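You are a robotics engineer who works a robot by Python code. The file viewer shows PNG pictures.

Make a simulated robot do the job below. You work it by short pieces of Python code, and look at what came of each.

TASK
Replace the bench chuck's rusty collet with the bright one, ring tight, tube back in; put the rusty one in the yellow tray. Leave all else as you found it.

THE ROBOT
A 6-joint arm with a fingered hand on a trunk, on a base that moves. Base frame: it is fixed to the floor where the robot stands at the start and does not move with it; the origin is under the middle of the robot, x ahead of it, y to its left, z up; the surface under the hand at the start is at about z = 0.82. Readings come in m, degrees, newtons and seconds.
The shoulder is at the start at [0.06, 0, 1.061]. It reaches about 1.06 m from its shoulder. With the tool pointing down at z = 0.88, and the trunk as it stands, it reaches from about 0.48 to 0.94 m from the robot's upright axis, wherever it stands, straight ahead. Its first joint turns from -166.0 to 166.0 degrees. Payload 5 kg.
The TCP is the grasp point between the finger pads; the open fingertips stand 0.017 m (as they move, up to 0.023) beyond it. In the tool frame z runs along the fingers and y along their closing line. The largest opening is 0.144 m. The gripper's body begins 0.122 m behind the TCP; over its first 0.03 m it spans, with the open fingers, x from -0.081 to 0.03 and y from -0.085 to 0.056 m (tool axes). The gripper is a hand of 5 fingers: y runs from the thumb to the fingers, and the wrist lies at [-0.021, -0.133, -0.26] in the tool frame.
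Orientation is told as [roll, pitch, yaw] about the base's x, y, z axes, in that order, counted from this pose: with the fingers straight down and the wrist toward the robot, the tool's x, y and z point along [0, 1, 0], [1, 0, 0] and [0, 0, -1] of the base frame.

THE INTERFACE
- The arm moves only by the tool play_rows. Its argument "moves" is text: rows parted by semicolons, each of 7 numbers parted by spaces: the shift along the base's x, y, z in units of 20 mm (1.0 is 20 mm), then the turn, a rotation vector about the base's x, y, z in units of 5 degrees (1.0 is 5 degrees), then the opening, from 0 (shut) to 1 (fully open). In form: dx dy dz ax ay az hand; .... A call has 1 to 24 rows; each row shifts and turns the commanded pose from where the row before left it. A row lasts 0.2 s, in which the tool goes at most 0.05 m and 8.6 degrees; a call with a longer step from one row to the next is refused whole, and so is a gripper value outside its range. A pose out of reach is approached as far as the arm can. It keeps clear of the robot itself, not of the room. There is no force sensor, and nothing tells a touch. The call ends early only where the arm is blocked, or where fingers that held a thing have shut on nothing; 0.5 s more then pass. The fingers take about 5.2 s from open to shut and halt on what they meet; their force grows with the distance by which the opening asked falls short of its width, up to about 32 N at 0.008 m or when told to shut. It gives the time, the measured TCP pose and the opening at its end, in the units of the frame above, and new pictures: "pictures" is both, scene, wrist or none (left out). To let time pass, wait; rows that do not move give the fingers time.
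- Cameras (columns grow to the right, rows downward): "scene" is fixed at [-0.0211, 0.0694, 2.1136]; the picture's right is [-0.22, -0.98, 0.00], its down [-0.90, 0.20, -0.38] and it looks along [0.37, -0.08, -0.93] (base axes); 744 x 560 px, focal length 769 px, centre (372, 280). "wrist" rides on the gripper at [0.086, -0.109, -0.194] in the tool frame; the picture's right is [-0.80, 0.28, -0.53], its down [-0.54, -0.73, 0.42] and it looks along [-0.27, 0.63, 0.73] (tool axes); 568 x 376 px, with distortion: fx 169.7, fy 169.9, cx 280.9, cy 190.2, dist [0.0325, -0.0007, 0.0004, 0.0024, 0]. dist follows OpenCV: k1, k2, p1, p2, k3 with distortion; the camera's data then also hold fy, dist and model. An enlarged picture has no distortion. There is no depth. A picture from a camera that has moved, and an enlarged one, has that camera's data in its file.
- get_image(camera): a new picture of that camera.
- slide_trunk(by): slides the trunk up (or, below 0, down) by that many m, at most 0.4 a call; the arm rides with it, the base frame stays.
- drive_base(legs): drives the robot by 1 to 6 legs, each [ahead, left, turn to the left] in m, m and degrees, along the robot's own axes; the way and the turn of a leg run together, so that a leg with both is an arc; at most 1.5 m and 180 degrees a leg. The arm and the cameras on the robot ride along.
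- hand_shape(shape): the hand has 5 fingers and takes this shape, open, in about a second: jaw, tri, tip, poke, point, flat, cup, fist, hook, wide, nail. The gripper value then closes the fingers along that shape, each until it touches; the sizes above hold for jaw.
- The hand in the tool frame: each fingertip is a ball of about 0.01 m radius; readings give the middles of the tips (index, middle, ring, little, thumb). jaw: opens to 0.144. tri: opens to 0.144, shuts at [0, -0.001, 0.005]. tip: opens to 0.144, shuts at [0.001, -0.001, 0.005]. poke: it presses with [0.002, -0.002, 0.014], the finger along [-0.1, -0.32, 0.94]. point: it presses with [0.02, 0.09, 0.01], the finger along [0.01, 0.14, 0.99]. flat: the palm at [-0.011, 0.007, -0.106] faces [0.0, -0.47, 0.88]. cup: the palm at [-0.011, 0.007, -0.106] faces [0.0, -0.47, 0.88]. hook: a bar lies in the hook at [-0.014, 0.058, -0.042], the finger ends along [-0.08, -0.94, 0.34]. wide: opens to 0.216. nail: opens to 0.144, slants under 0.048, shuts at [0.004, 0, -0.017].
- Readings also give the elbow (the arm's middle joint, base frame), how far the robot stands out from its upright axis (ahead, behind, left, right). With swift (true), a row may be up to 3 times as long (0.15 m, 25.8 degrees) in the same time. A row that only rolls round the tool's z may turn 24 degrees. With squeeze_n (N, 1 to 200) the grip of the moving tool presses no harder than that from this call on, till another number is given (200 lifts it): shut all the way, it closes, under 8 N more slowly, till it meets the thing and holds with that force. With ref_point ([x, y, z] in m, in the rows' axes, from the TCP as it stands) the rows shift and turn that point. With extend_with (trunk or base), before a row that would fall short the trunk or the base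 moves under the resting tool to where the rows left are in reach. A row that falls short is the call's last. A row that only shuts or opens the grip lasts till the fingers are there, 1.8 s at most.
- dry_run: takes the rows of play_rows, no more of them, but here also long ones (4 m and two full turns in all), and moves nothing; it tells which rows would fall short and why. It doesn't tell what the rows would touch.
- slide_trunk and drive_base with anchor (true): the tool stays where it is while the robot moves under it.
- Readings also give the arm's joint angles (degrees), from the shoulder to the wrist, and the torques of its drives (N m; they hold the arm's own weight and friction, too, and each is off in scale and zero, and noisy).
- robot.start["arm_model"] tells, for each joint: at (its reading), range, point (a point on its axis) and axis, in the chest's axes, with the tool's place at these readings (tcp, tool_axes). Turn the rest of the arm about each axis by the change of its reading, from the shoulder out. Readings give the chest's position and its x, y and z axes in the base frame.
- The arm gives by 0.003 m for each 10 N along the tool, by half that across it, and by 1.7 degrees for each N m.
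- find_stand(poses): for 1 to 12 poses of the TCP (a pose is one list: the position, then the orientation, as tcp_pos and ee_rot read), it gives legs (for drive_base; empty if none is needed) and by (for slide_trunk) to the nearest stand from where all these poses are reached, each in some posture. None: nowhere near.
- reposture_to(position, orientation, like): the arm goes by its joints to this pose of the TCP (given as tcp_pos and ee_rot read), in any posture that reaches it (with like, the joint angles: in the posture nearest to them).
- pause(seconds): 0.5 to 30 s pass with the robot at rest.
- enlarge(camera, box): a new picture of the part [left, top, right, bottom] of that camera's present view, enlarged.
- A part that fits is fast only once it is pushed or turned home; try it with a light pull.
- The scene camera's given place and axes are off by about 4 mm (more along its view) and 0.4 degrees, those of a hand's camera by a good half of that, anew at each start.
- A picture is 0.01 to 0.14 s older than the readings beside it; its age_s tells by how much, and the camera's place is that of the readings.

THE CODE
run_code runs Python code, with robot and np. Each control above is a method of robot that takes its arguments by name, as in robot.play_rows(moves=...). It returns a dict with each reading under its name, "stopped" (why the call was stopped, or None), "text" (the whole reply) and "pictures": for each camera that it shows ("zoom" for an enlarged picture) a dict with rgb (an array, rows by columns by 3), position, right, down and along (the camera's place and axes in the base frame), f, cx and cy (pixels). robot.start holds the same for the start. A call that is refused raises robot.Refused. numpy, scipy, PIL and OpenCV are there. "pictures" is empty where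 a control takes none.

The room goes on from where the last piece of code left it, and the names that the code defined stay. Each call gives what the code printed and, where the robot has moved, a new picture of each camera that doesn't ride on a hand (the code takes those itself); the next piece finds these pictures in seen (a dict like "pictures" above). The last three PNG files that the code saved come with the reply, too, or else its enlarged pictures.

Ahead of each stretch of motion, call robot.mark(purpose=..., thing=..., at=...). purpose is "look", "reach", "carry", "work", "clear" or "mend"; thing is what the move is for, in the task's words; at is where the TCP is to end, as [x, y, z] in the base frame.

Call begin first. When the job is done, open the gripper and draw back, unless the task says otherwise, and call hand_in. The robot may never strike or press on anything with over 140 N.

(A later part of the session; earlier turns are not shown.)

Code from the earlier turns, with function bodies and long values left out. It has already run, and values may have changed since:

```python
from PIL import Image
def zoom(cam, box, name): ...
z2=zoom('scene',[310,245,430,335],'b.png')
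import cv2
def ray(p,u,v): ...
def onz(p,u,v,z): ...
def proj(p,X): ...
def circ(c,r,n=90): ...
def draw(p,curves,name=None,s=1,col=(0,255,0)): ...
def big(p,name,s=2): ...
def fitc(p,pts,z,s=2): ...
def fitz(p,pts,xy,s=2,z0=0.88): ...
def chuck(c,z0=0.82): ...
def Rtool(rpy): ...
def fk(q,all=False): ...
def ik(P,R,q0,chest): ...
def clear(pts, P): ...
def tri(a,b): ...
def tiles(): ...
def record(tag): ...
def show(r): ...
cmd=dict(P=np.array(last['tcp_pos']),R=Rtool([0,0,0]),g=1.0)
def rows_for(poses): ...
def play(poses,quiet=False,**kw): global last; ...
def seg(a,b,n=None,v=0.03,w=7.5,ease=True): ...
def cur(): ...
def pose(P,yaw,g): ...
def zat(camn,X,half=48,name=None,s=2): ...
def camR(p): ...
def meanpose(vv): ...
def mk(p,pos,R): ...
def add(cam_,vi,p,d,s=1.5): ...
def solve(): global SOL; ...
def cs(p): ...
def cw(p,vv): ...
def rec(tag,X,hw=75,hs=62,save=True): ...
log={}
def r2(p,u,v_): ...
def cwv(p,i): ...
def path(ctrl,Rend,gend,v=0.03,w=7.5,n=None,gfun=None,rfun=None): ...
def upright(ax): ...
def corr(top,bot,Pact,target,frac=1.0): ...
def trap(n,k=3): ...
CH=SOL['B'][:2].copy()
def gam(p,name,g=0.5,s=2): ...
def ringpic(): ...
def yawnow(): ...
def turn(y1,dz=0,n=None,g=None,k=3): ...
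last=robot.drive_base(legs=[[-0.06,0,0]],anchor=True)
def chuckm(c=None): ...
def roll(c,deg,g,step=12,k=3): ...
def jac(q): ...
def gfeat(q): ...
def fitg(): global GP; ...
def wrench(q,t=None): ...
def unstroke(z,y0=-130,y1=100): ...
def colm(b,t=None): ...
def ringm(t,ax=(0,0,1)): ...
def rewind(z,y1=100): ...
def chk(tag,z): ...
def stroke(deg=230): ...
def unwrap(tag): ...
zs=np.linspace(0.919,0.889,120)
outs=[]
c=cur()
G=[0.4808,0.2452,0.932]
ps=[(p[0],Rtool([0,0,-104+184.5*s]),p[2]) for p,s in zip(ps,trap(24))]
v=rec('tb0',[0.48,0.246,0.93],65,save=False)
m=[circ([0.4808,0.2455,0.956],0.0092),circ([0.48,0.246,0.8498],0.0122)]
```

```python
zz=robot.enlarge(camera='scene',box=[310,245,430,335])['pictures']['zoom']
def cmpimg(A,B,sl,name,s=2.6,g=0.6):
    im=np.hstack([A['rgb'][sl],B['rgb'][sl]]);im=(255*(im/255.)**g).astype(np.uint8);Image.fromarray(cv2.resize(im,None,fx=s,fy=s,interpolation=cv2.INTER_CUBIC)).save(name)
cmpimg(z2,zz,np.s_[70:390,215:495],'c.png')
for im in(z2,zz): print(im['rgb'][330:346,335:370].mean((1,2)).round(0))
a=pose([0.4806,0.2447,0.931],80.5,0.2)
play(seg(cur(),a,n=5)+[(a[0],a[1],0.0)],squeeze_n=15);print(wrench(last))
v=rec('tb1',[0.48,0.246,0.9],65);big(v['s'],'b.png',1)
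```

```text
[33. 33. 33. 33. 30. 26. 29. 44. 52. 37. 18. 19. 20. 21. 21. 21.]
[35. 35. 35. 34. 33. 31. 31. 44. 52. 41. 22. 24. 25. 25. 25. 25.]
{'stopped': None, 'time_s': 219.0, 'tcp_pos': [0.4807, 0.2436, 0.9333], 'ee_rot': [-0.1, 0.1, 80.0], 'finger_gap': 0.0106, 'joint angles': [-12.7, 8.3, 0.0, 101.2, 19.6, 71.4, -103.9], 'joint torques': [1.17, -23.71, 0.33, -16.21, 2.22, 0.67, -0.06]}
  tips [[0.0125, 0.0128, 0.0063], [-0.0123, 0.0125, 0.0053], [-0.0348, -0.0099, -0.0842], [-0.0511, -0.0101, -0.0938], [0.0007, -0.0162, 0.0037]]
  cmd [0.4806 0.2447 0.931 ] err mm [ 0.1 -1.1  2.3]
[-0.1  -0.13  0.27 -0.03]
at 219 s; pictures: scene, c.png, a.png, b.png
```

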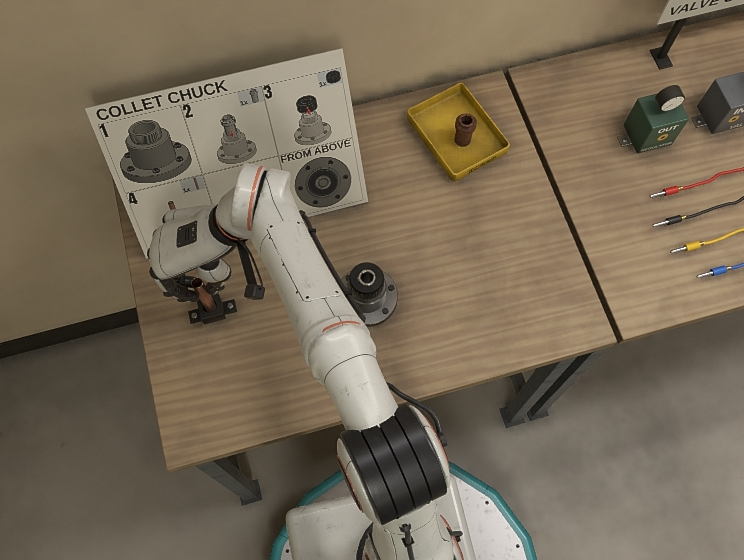

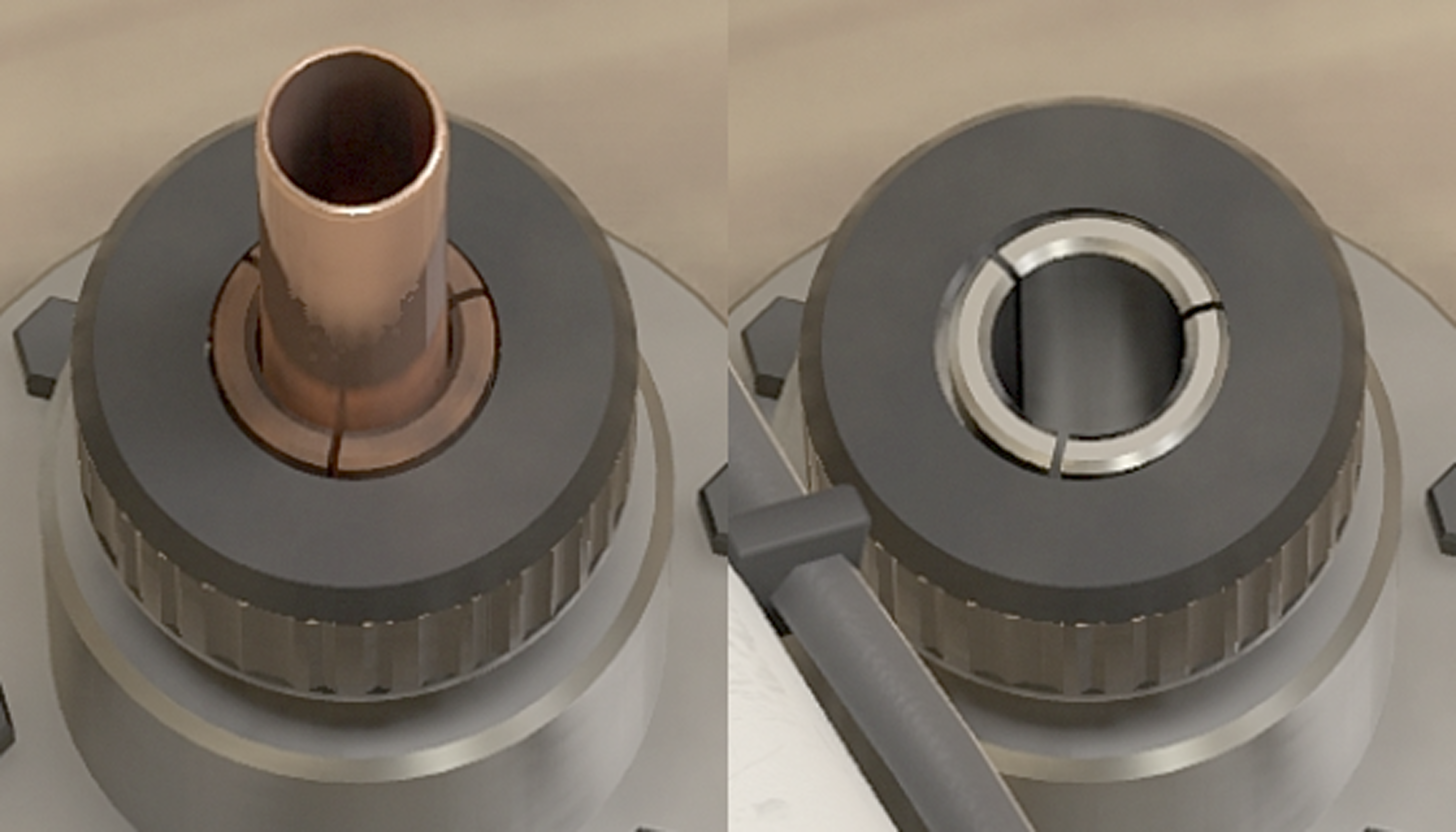

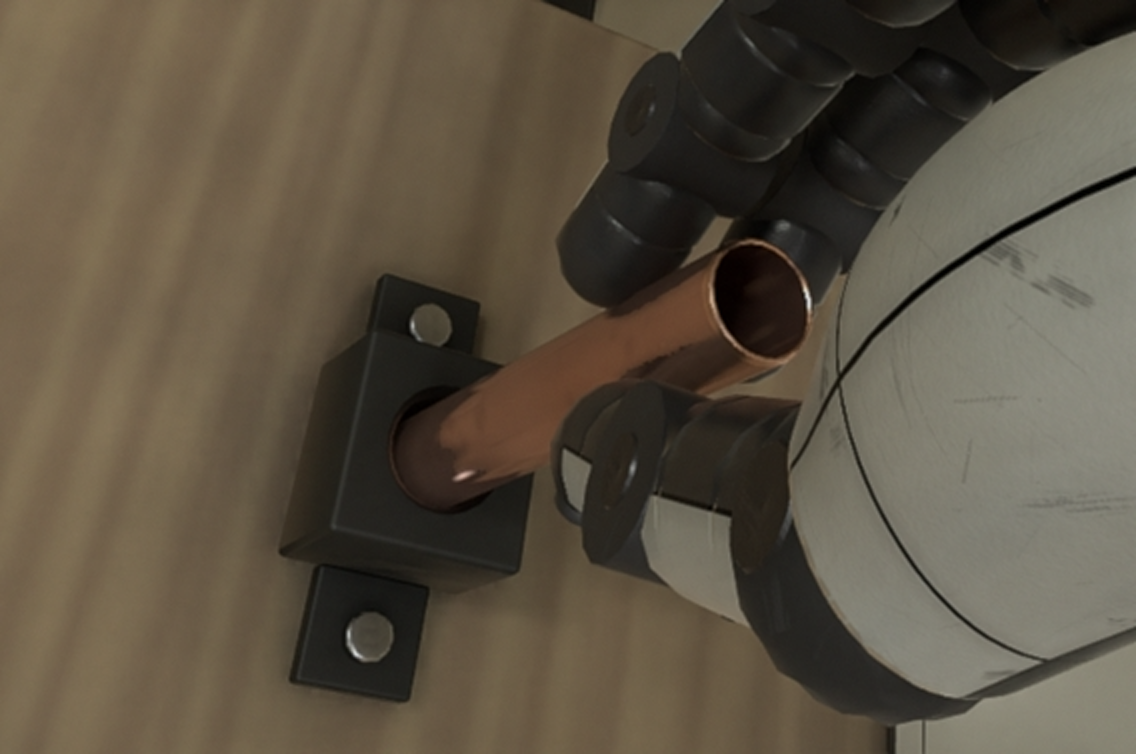

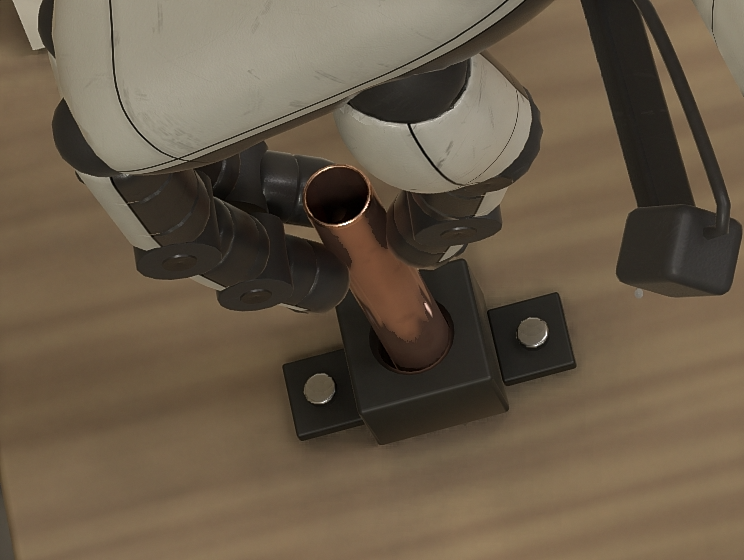

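```python
robot.mark(purpose='carry',thing='tube',at=[*CH,0.951])
c=cmd['P'].copy();G=[CH[0],CH[1],1.034]
play(path([[c[0],c[1],0.975],[c[0],c[1],1.06],[G[0],G[1],1.075],G],cmd['R'],0.0,v=0.03));print(wrench(last))
v=rec('tb2',[*CH,0.965],66)
m=[circ([*CH,0.929],0.0092),circ([*CH,1.058],0.0092),circ([*CH,0.9187],0.0151)]
draw(cw(v['z'],v),m,'a.png',2);draw(cs(v['s']),m,'b.png',2);print(meanpose(v)[0])
```

```text
{'stopped': None, 'time_s': 223.2, 'tcp_pos': [0.4481, -0.0266, 1.0334], 'ee_rot': [-0.1, 0.0, 80.0], 'finger_gap': 0.0103, 'joint angles': [20.0, 3.5, 0.0, 92.9, 0.5, 110.6, -137.7], 'joint torques': [0.91, -20.68, 0.52, -14.81, 2.53, 1.68, -0.05]}
  tips [[0.013, 0.0131, 0.0047], [-0.0133, 0.0131, 0.0055], [-0.0356, -0.0055, -0.0931], [-0.0528, -0.0075, -0.0999], [-0.0005, -0.0163, 0.0034]]
  cmd [ 0.447  -0.0268  1.034 ] err mm [ 1.1  0.2 -0.6]
[ 0.32  0.31 -0.35 -0.06]
[ 0.4471 -0.0266  1.0338]
at 223 s; pictures: scene, a.png, b.png
```

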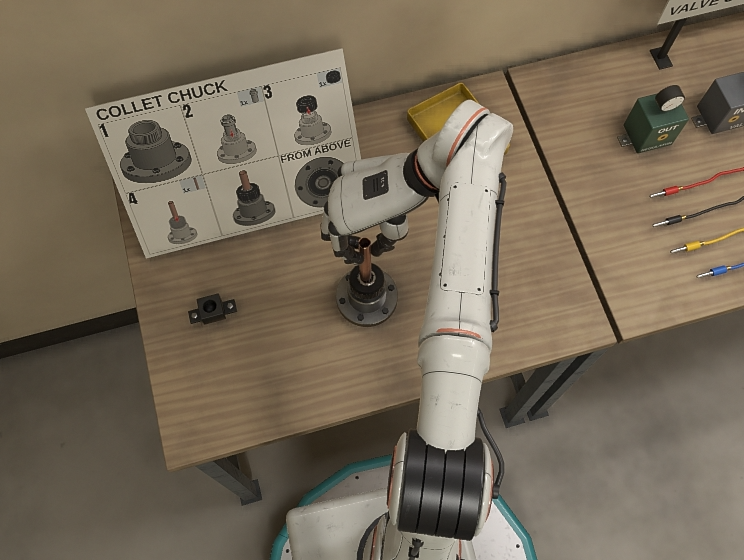

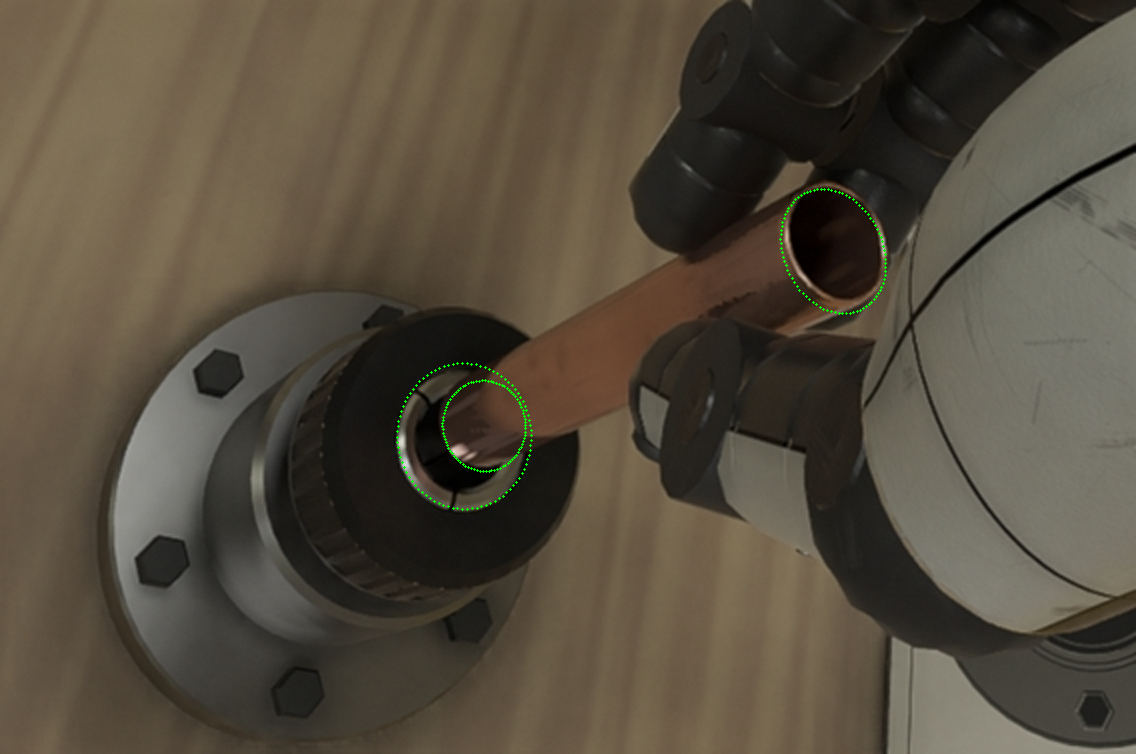

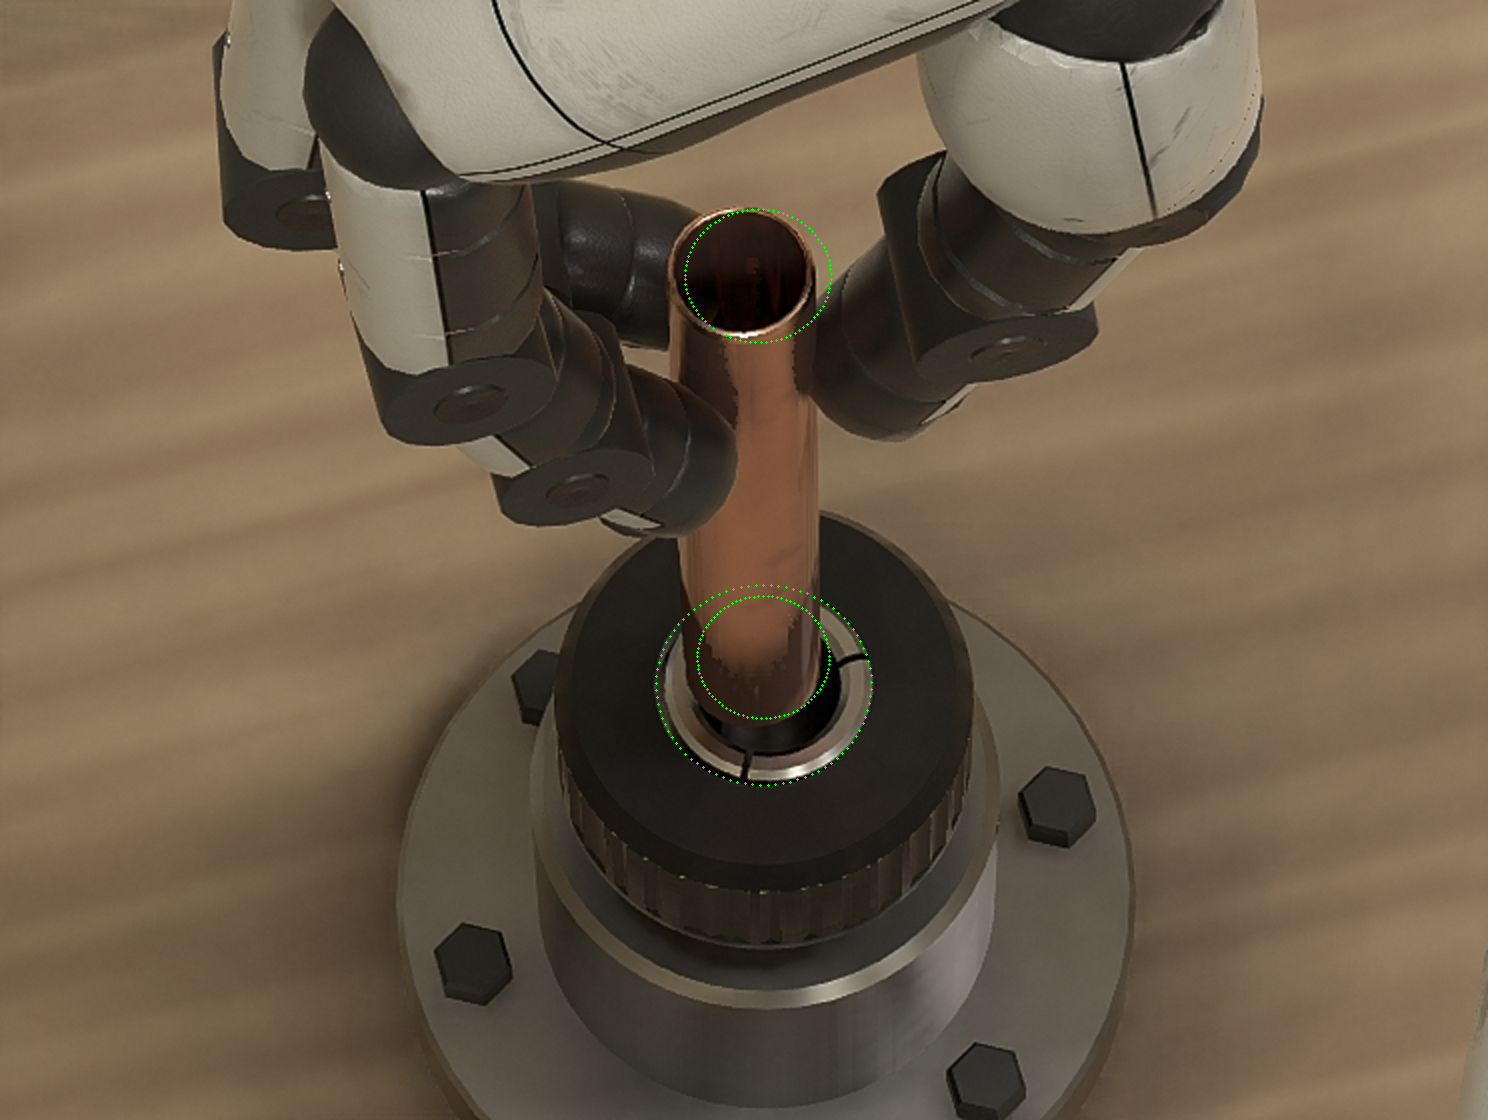

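```python
ps_,pw=cs(v['s']),cw(v['z'],v)
top=tri(r2(ps_,742,272),r2(pw,835,243));bot=tri(r2(ps_,752,664),r2(pw,485,421));bore=tri(r2(ps_,768,686),r2(pw,463,438))
print(top,bot,bore,np.linalg.norm(top-bot))
d=np.r_[(bore-bot)[:2],0.9215-bot[2]];print(d)
assert np.linalg.norm(d[:2])<0.004 and -0.012<d[2]<0
c=cur();play(seg(c,(c[0]+d,c[1],0),n=3));print(wrench(last))
v=rec('tb3',[*CH,0.925],48)
m=[circ([*bore[:2],0.9215],0.0094)]
draw(cw(v['z'],v),m,'a.png',2);draw(cs(v['s']),m,'b.png',2);
```

```text
[ 0.4481 -0.025   1.0567] [ 0.4475 -0.0252  0.9264] [ 0.4469 -0.0274  0.9179] 0.13025929475346723
[-0.0006 -0.0022 -0.0049]
{'stopped': None, 'time_s': 224.0, 'tcp_pos': [0.4453, -0.0289, 1.0314], 'ee_rot': [-0.1, 0.0, 79.9], 'finger_gap': 0.009, 'joint angles': [20.4, 3.4, 0.0, 93.4, 0.6, 110.3, -138.1], 'joint torques': [1.48, -20.45, 0.34, -15.32, 2.5, 1.77, -0.13]}
  tips [[0.0129, 0.013, 0.006], [-0.0133, 0.0131, 0.0055], [-0.0356, -0.0055, -0.0931], [-0.0528, -0.0075, -0.0999], [-0.0005, -0.0163, 0.0034]]
  cmd [ 0.4463 -0.029   1.0291] err mm [-1.   0.1  2.3]
[ 0.   -0.36  0.82  0.05]
at 224 s; pictures: scene, a.png, b.png
```

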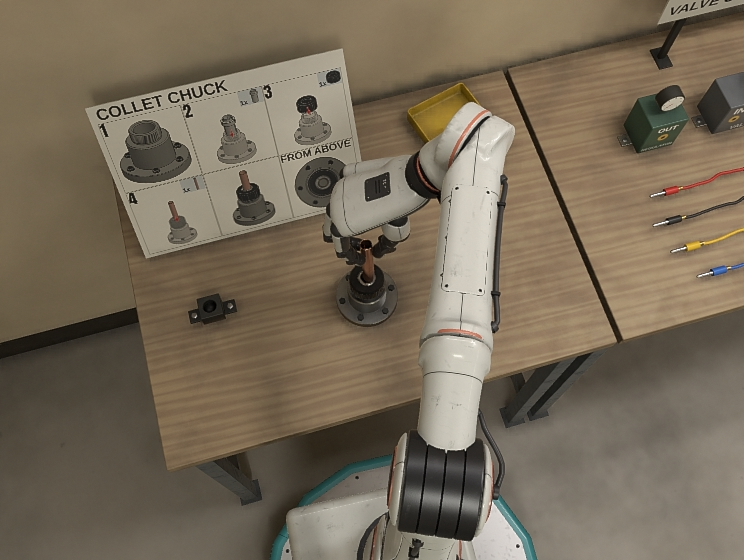

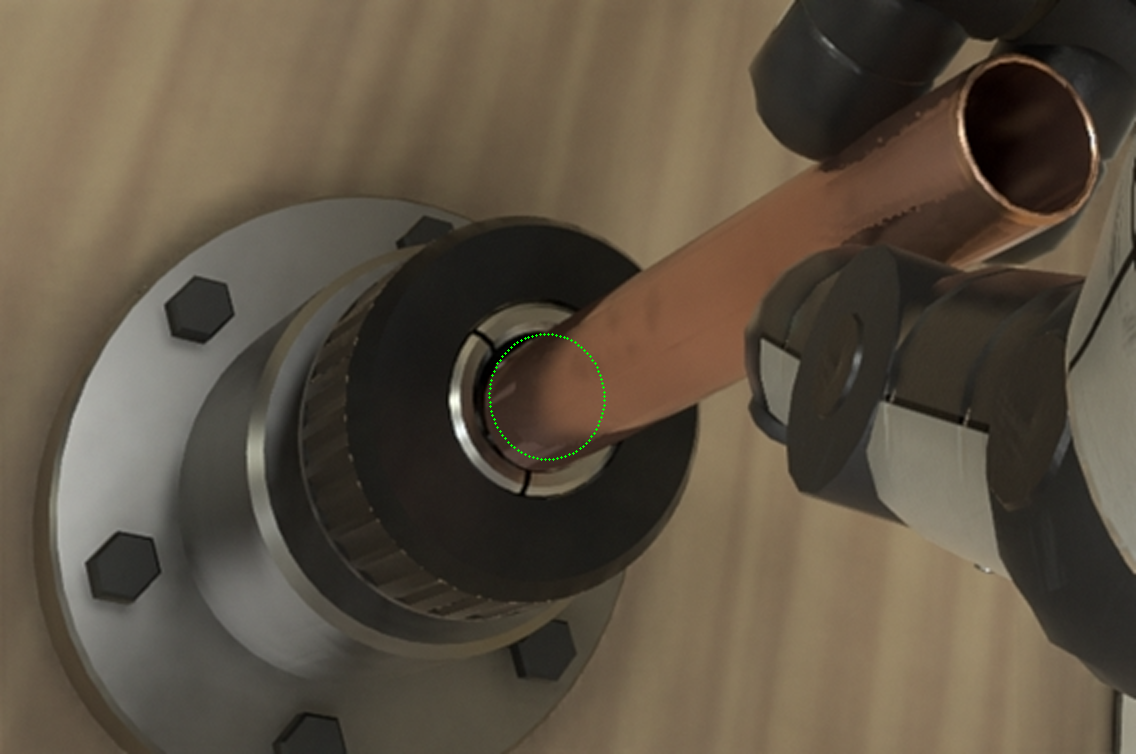

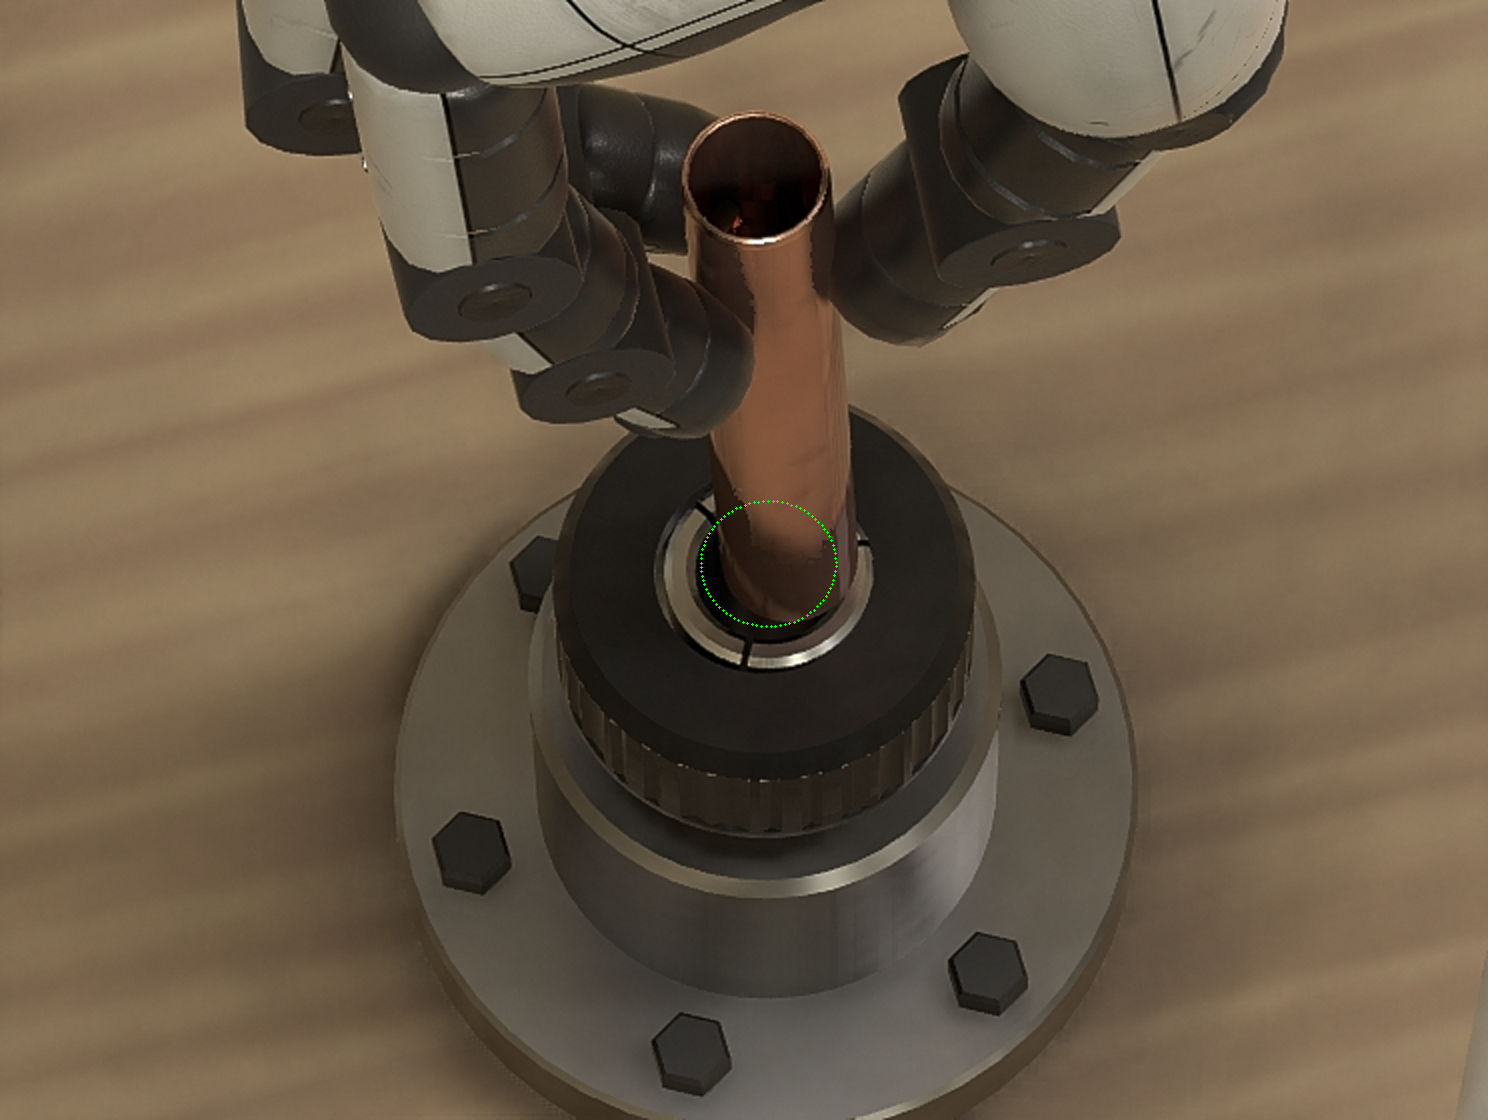

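```python
last=robot.pause(seconds=0.5);show(last)
v2=rec('tb4',[*CH,0.925],48)
cmpimg(v['s'],v2['s'],np.s_[40:350,290:480],'c.png',3)
```

```text
{'stopped': None, 'time_s': 224.5, 'tcp_pos': [0.4453, -0.0288, 1.0315], 'ee_rot': [-0.1, 0.0, 80.0], 'finger_gap': 0.009, 'joint angles': [20.4, 3.4, 0.0, 93.4, 0.6, 110.4, -138.1], 'joint torques': [1.04, -20.18, 0.31, -15.39, 2.45, 1.81, -0.09]}
  tips [[0.0129, 0.013, 0.006], [-0.0133, 0.0131, 0.0055], [-0.0356, -0.0055, -0.0931], [-0.0528, -0.0075, -0.0999], [-0.0005, -0.0163, 0.0034]]
at 225 s; pictures: scene, a.png, b.png, c.png
```

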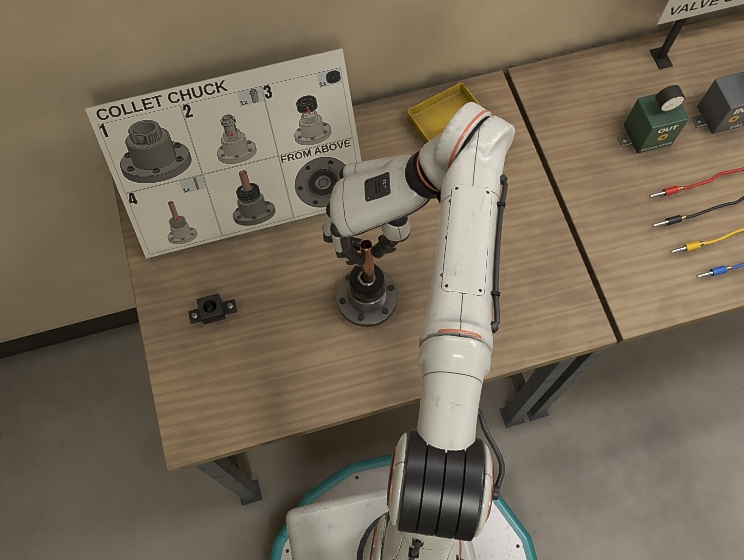

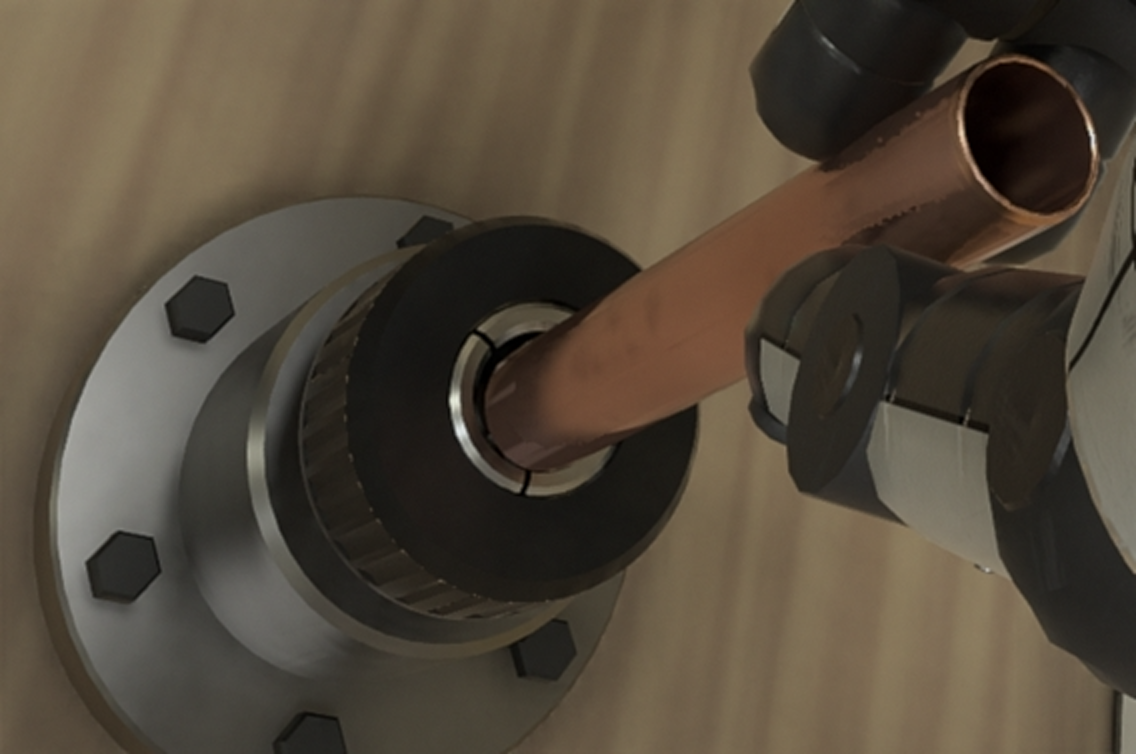

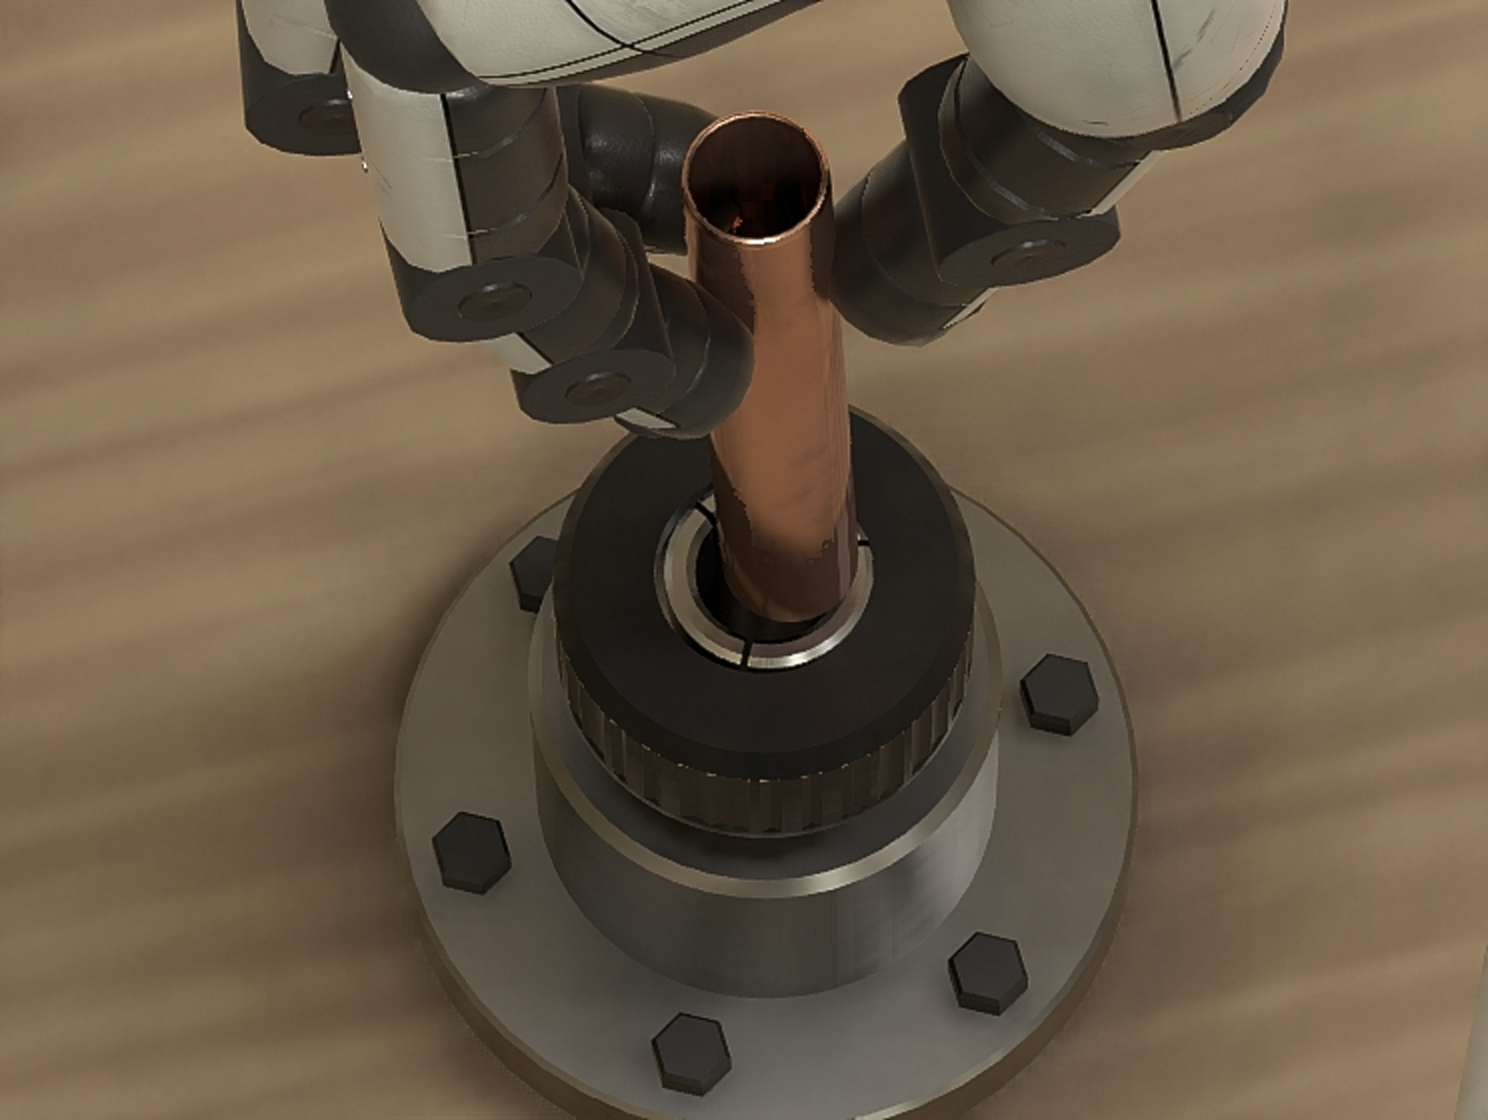

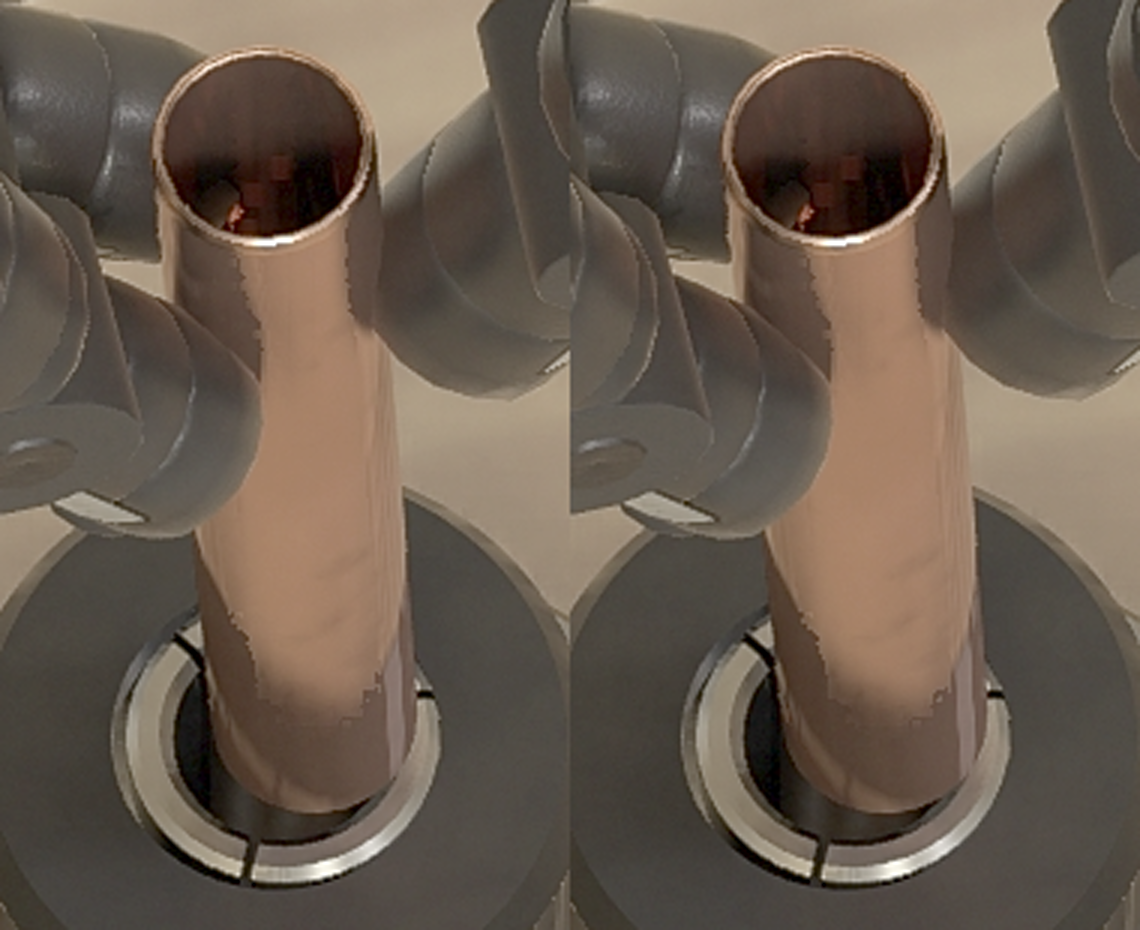

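```python
v=v2;ps_,pw=cs(v['s']),cw(v['z'],v)
top=tri(r2(ps_,756,178),r2(pw,1028,141));bot=tri(r2(ps_,790,560),r2(pw,544,407));bore=tri(r2(ps_,768,574),r2(pw,537,401))
print(top,bot,bore,np.linalg.norm(top-bot))
d=np.r_[(bore-bot)[:2],-0.001];print(d);assert np.linalg.norm(d[:2])<0.0045
c=cur();a=(c[0]+d,c[1],0)
play(seg(c,a,n=2,ease=False)+seg(a,(a[0]+[0,0,-0.009],c[1],0),n=4,ease=False));print(wrench(last))
v=rec('tb5',[*CH,0.925],48)
```

```text
[ 0.4462 -0.0263  1.0537] [ 0.4454 -0.0302  0.9251] [ 0.4468 -0.0274  0.9176] 0.1286795156841068
[ 0.0014  0.0028 -0.001 ]
{'stopped': None, 'time_s': 226.0, 'tcp_pos': [0.4473, -0.0265, 1.0195], 'ee_rot': [-0.1, 0.0, 80.0], 'finger_gap': 0.009, 'joint angles': [20.1, 3.5, 0.0, 94.7, 1.6, 108.5, -137.8], 'joint torques': [1.29, -20.65, 0.49, -14.83, 2.52, 1.69, -0.11]}
  tips [[0.0129, 0.013, 0.006], [-0.0133, 0.0131, 0.0055], [-0.0356, -0.0055, -0.0931], [-0.0528, -0.0075, -0.0999], [-0.0005, -0.0163, 0.0034]]
  cmd [ 0.4477 -0.0261  1.0191] err mm [-0.4 -0.4  0.4]
[ 0.19  0.05 -0.11  0.01]
at 227 s; pictures: scene, a.png, b.png
```

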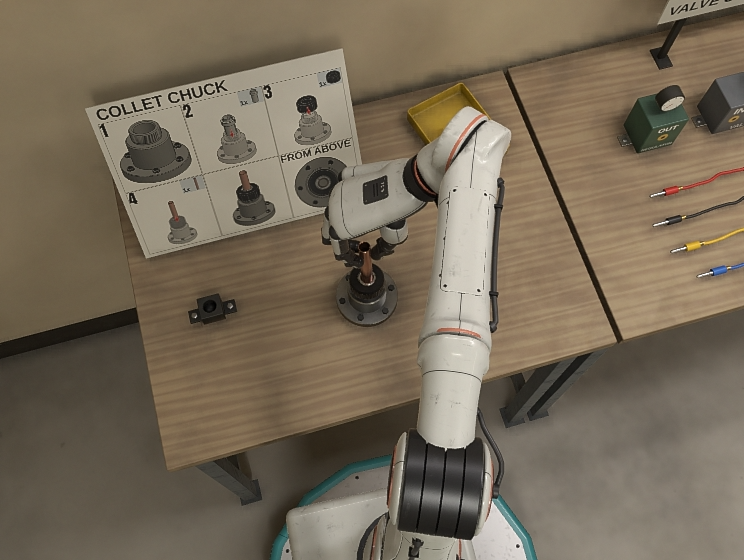

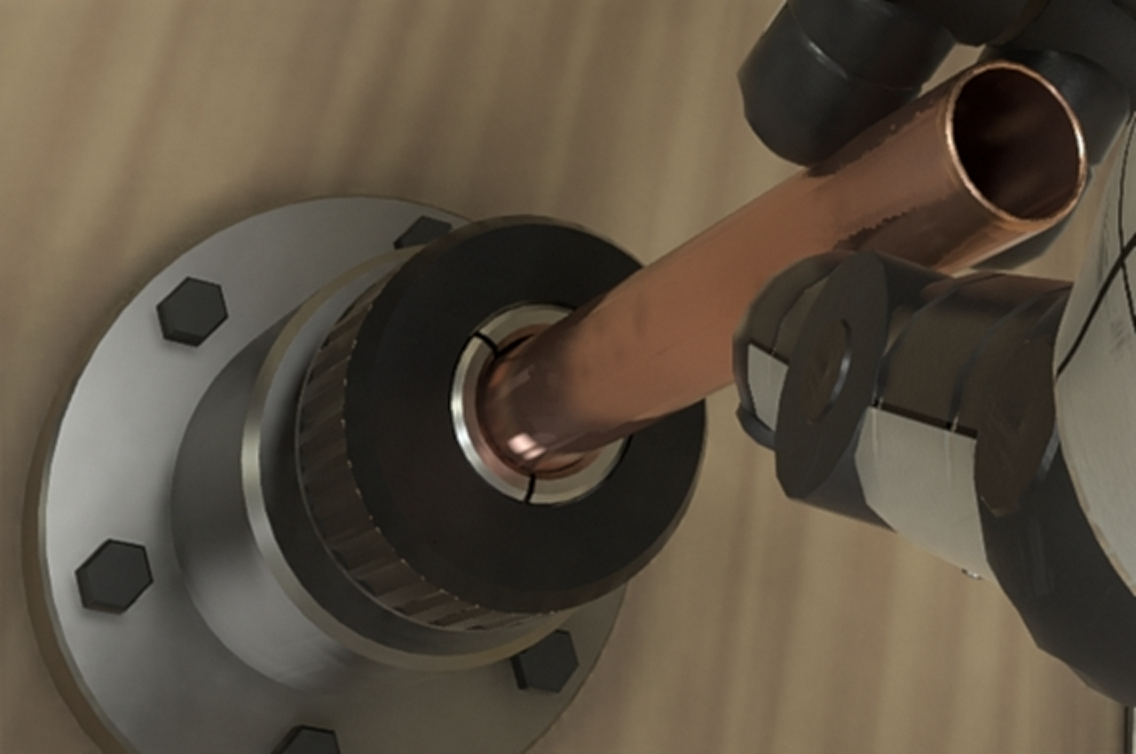

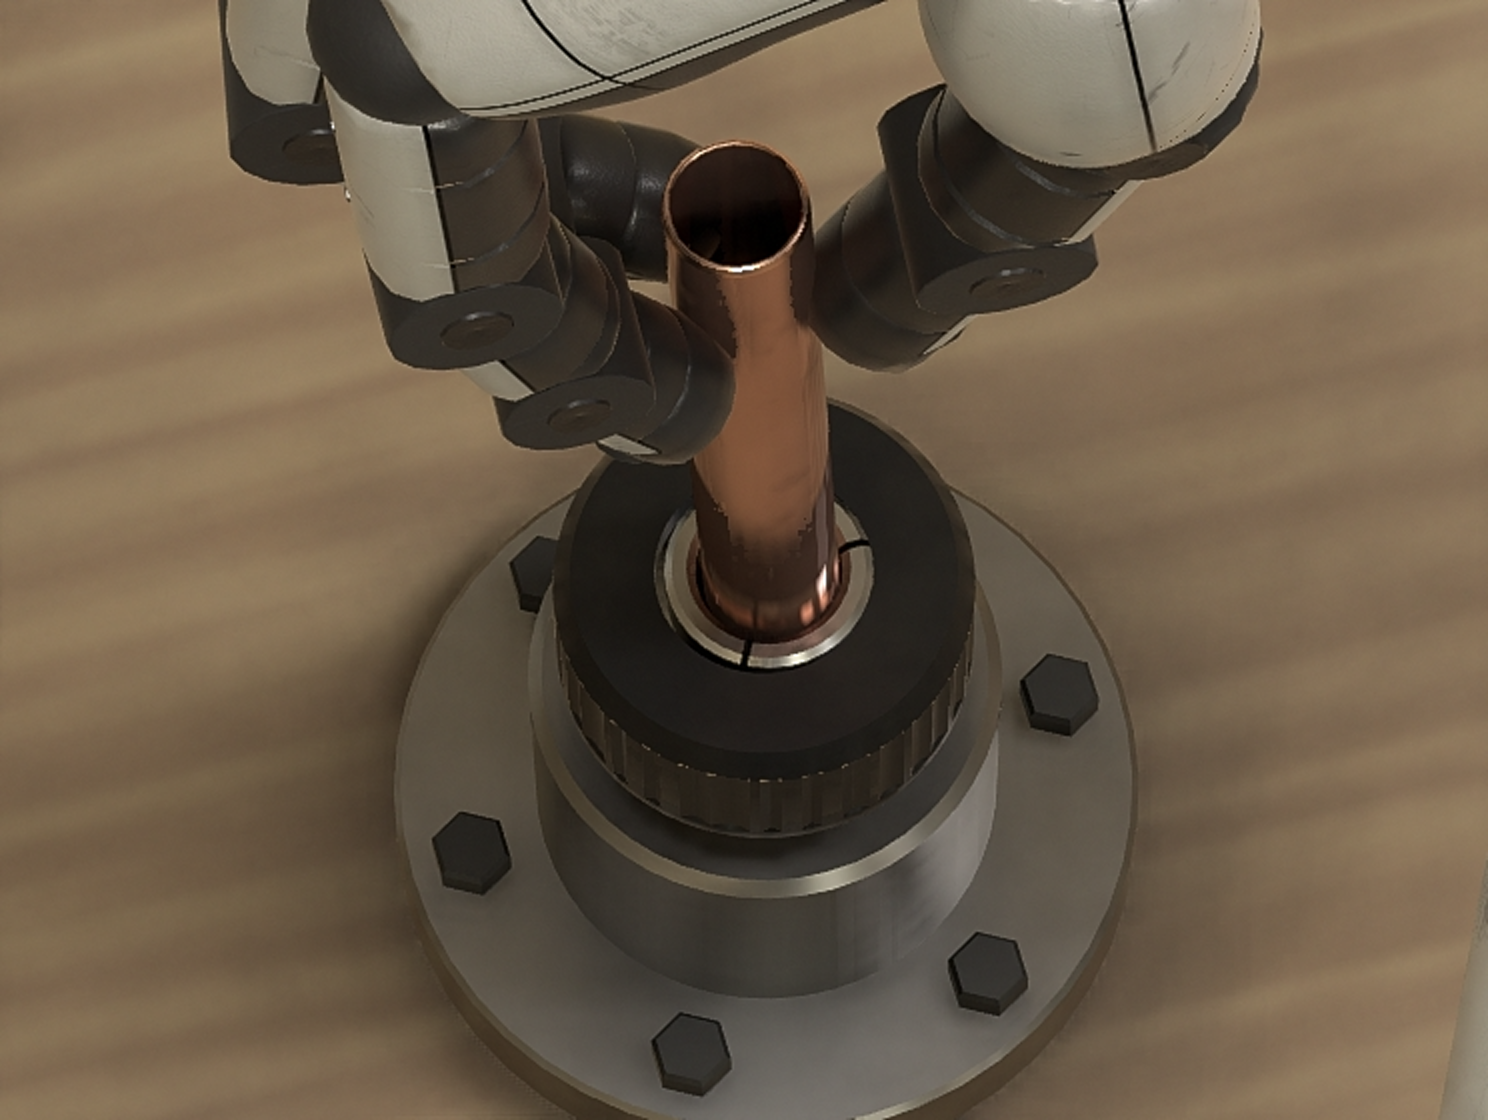

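```python
U=upright(top-bot);c=cur();arm=np.array([0,0,0.105])
a=(c[0]+U@arm-arm+[0,0,-0.01],U@c[1],0);print(a[0])
play(seg(c,a,n=3,ease=False)+seg(a,(np.r_[a[0][:2],0.975],a[1],0),n=5,ease=False));wv=wrench(last);print(wv)
if wv[2]>-5:
    robot.mark(purpose='work',thing='tube',at=[a[0][0],a[0][1],0.949])
    c=cur();play(seg(c,(np.r_[a[0][:2],0.9475],a[1],0),n=6));print(wrench(last))
v=rec('tb6',[*CH,0.94],70,save=False);big(v['z'],'a.png')
zz=robot.enlarge(camera='scene',box=[310,245,430,335])['pictures']['zoom'];cmpimg(z2,zz,np.s_[70:390,215:495],'c.png')
```

```text
[ 0.4471 -0.0293  1.009 ]
{'stopped': None, 'time_s': 230.1, 'tcp_pos': [0.4466, -0.0302, 0.9762], 'ee_rot': [-0.2, -1.7, 80.0], 'finger_gap': 0.0093, 'joint angles': [21.4, 4.7, 0.0, 100.2, 5.9, 103.0, -140.3], 'joint torques': [0.71, -21.02, 0.53, -14.79, 2.44, 1.79, -0.05]}
  tips [[0.0129, 0.013, 0.006], [-0.0133, 0.0131, 0.0055], [-0.0356, -0.0055, -0.0931], [-0.0528, -0.0075, -0.0999], [-0.0005, -0.0163, 0.0034]]
  cmd [ 0.4471 -0.0293  0.975 ] err mm [-0.5 -0.9  1.2]
[ 0.17  0.13 -0.29 -0.05]
{'stopped': None, 'time_s': 231.8, 'tcp_pos': [0.447, -0.0311, 0.9531], 'ee_rot': [-0.1, -1.7, 79.9], 'finger_gap': 0.0095, 'joint angles': [21.4, 5.6, 0.0, 102.7, 7.8, 99.3, -140.8], 'joint torques': [1.66, -18.39, 0.18, -12.64, 1.64, 1.07, -0.23]}
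  tips [[0.0129, 0.013, 0.006], [-0.0133, 0.0131, 0.0055], [-0.0356, -0.0055, -0.0931], [-0.0528, -0.0075, -0.0999], [0.0005, -0.0157, 0.003]]
  cmd [ 0.4471 -0.0293  0.9475] err mm [-0.1 -1.8  5.6]
[ 0.34 -0.55 -5.89  0.04]
at 232 s; pictures: scene, a.png, c.png
```

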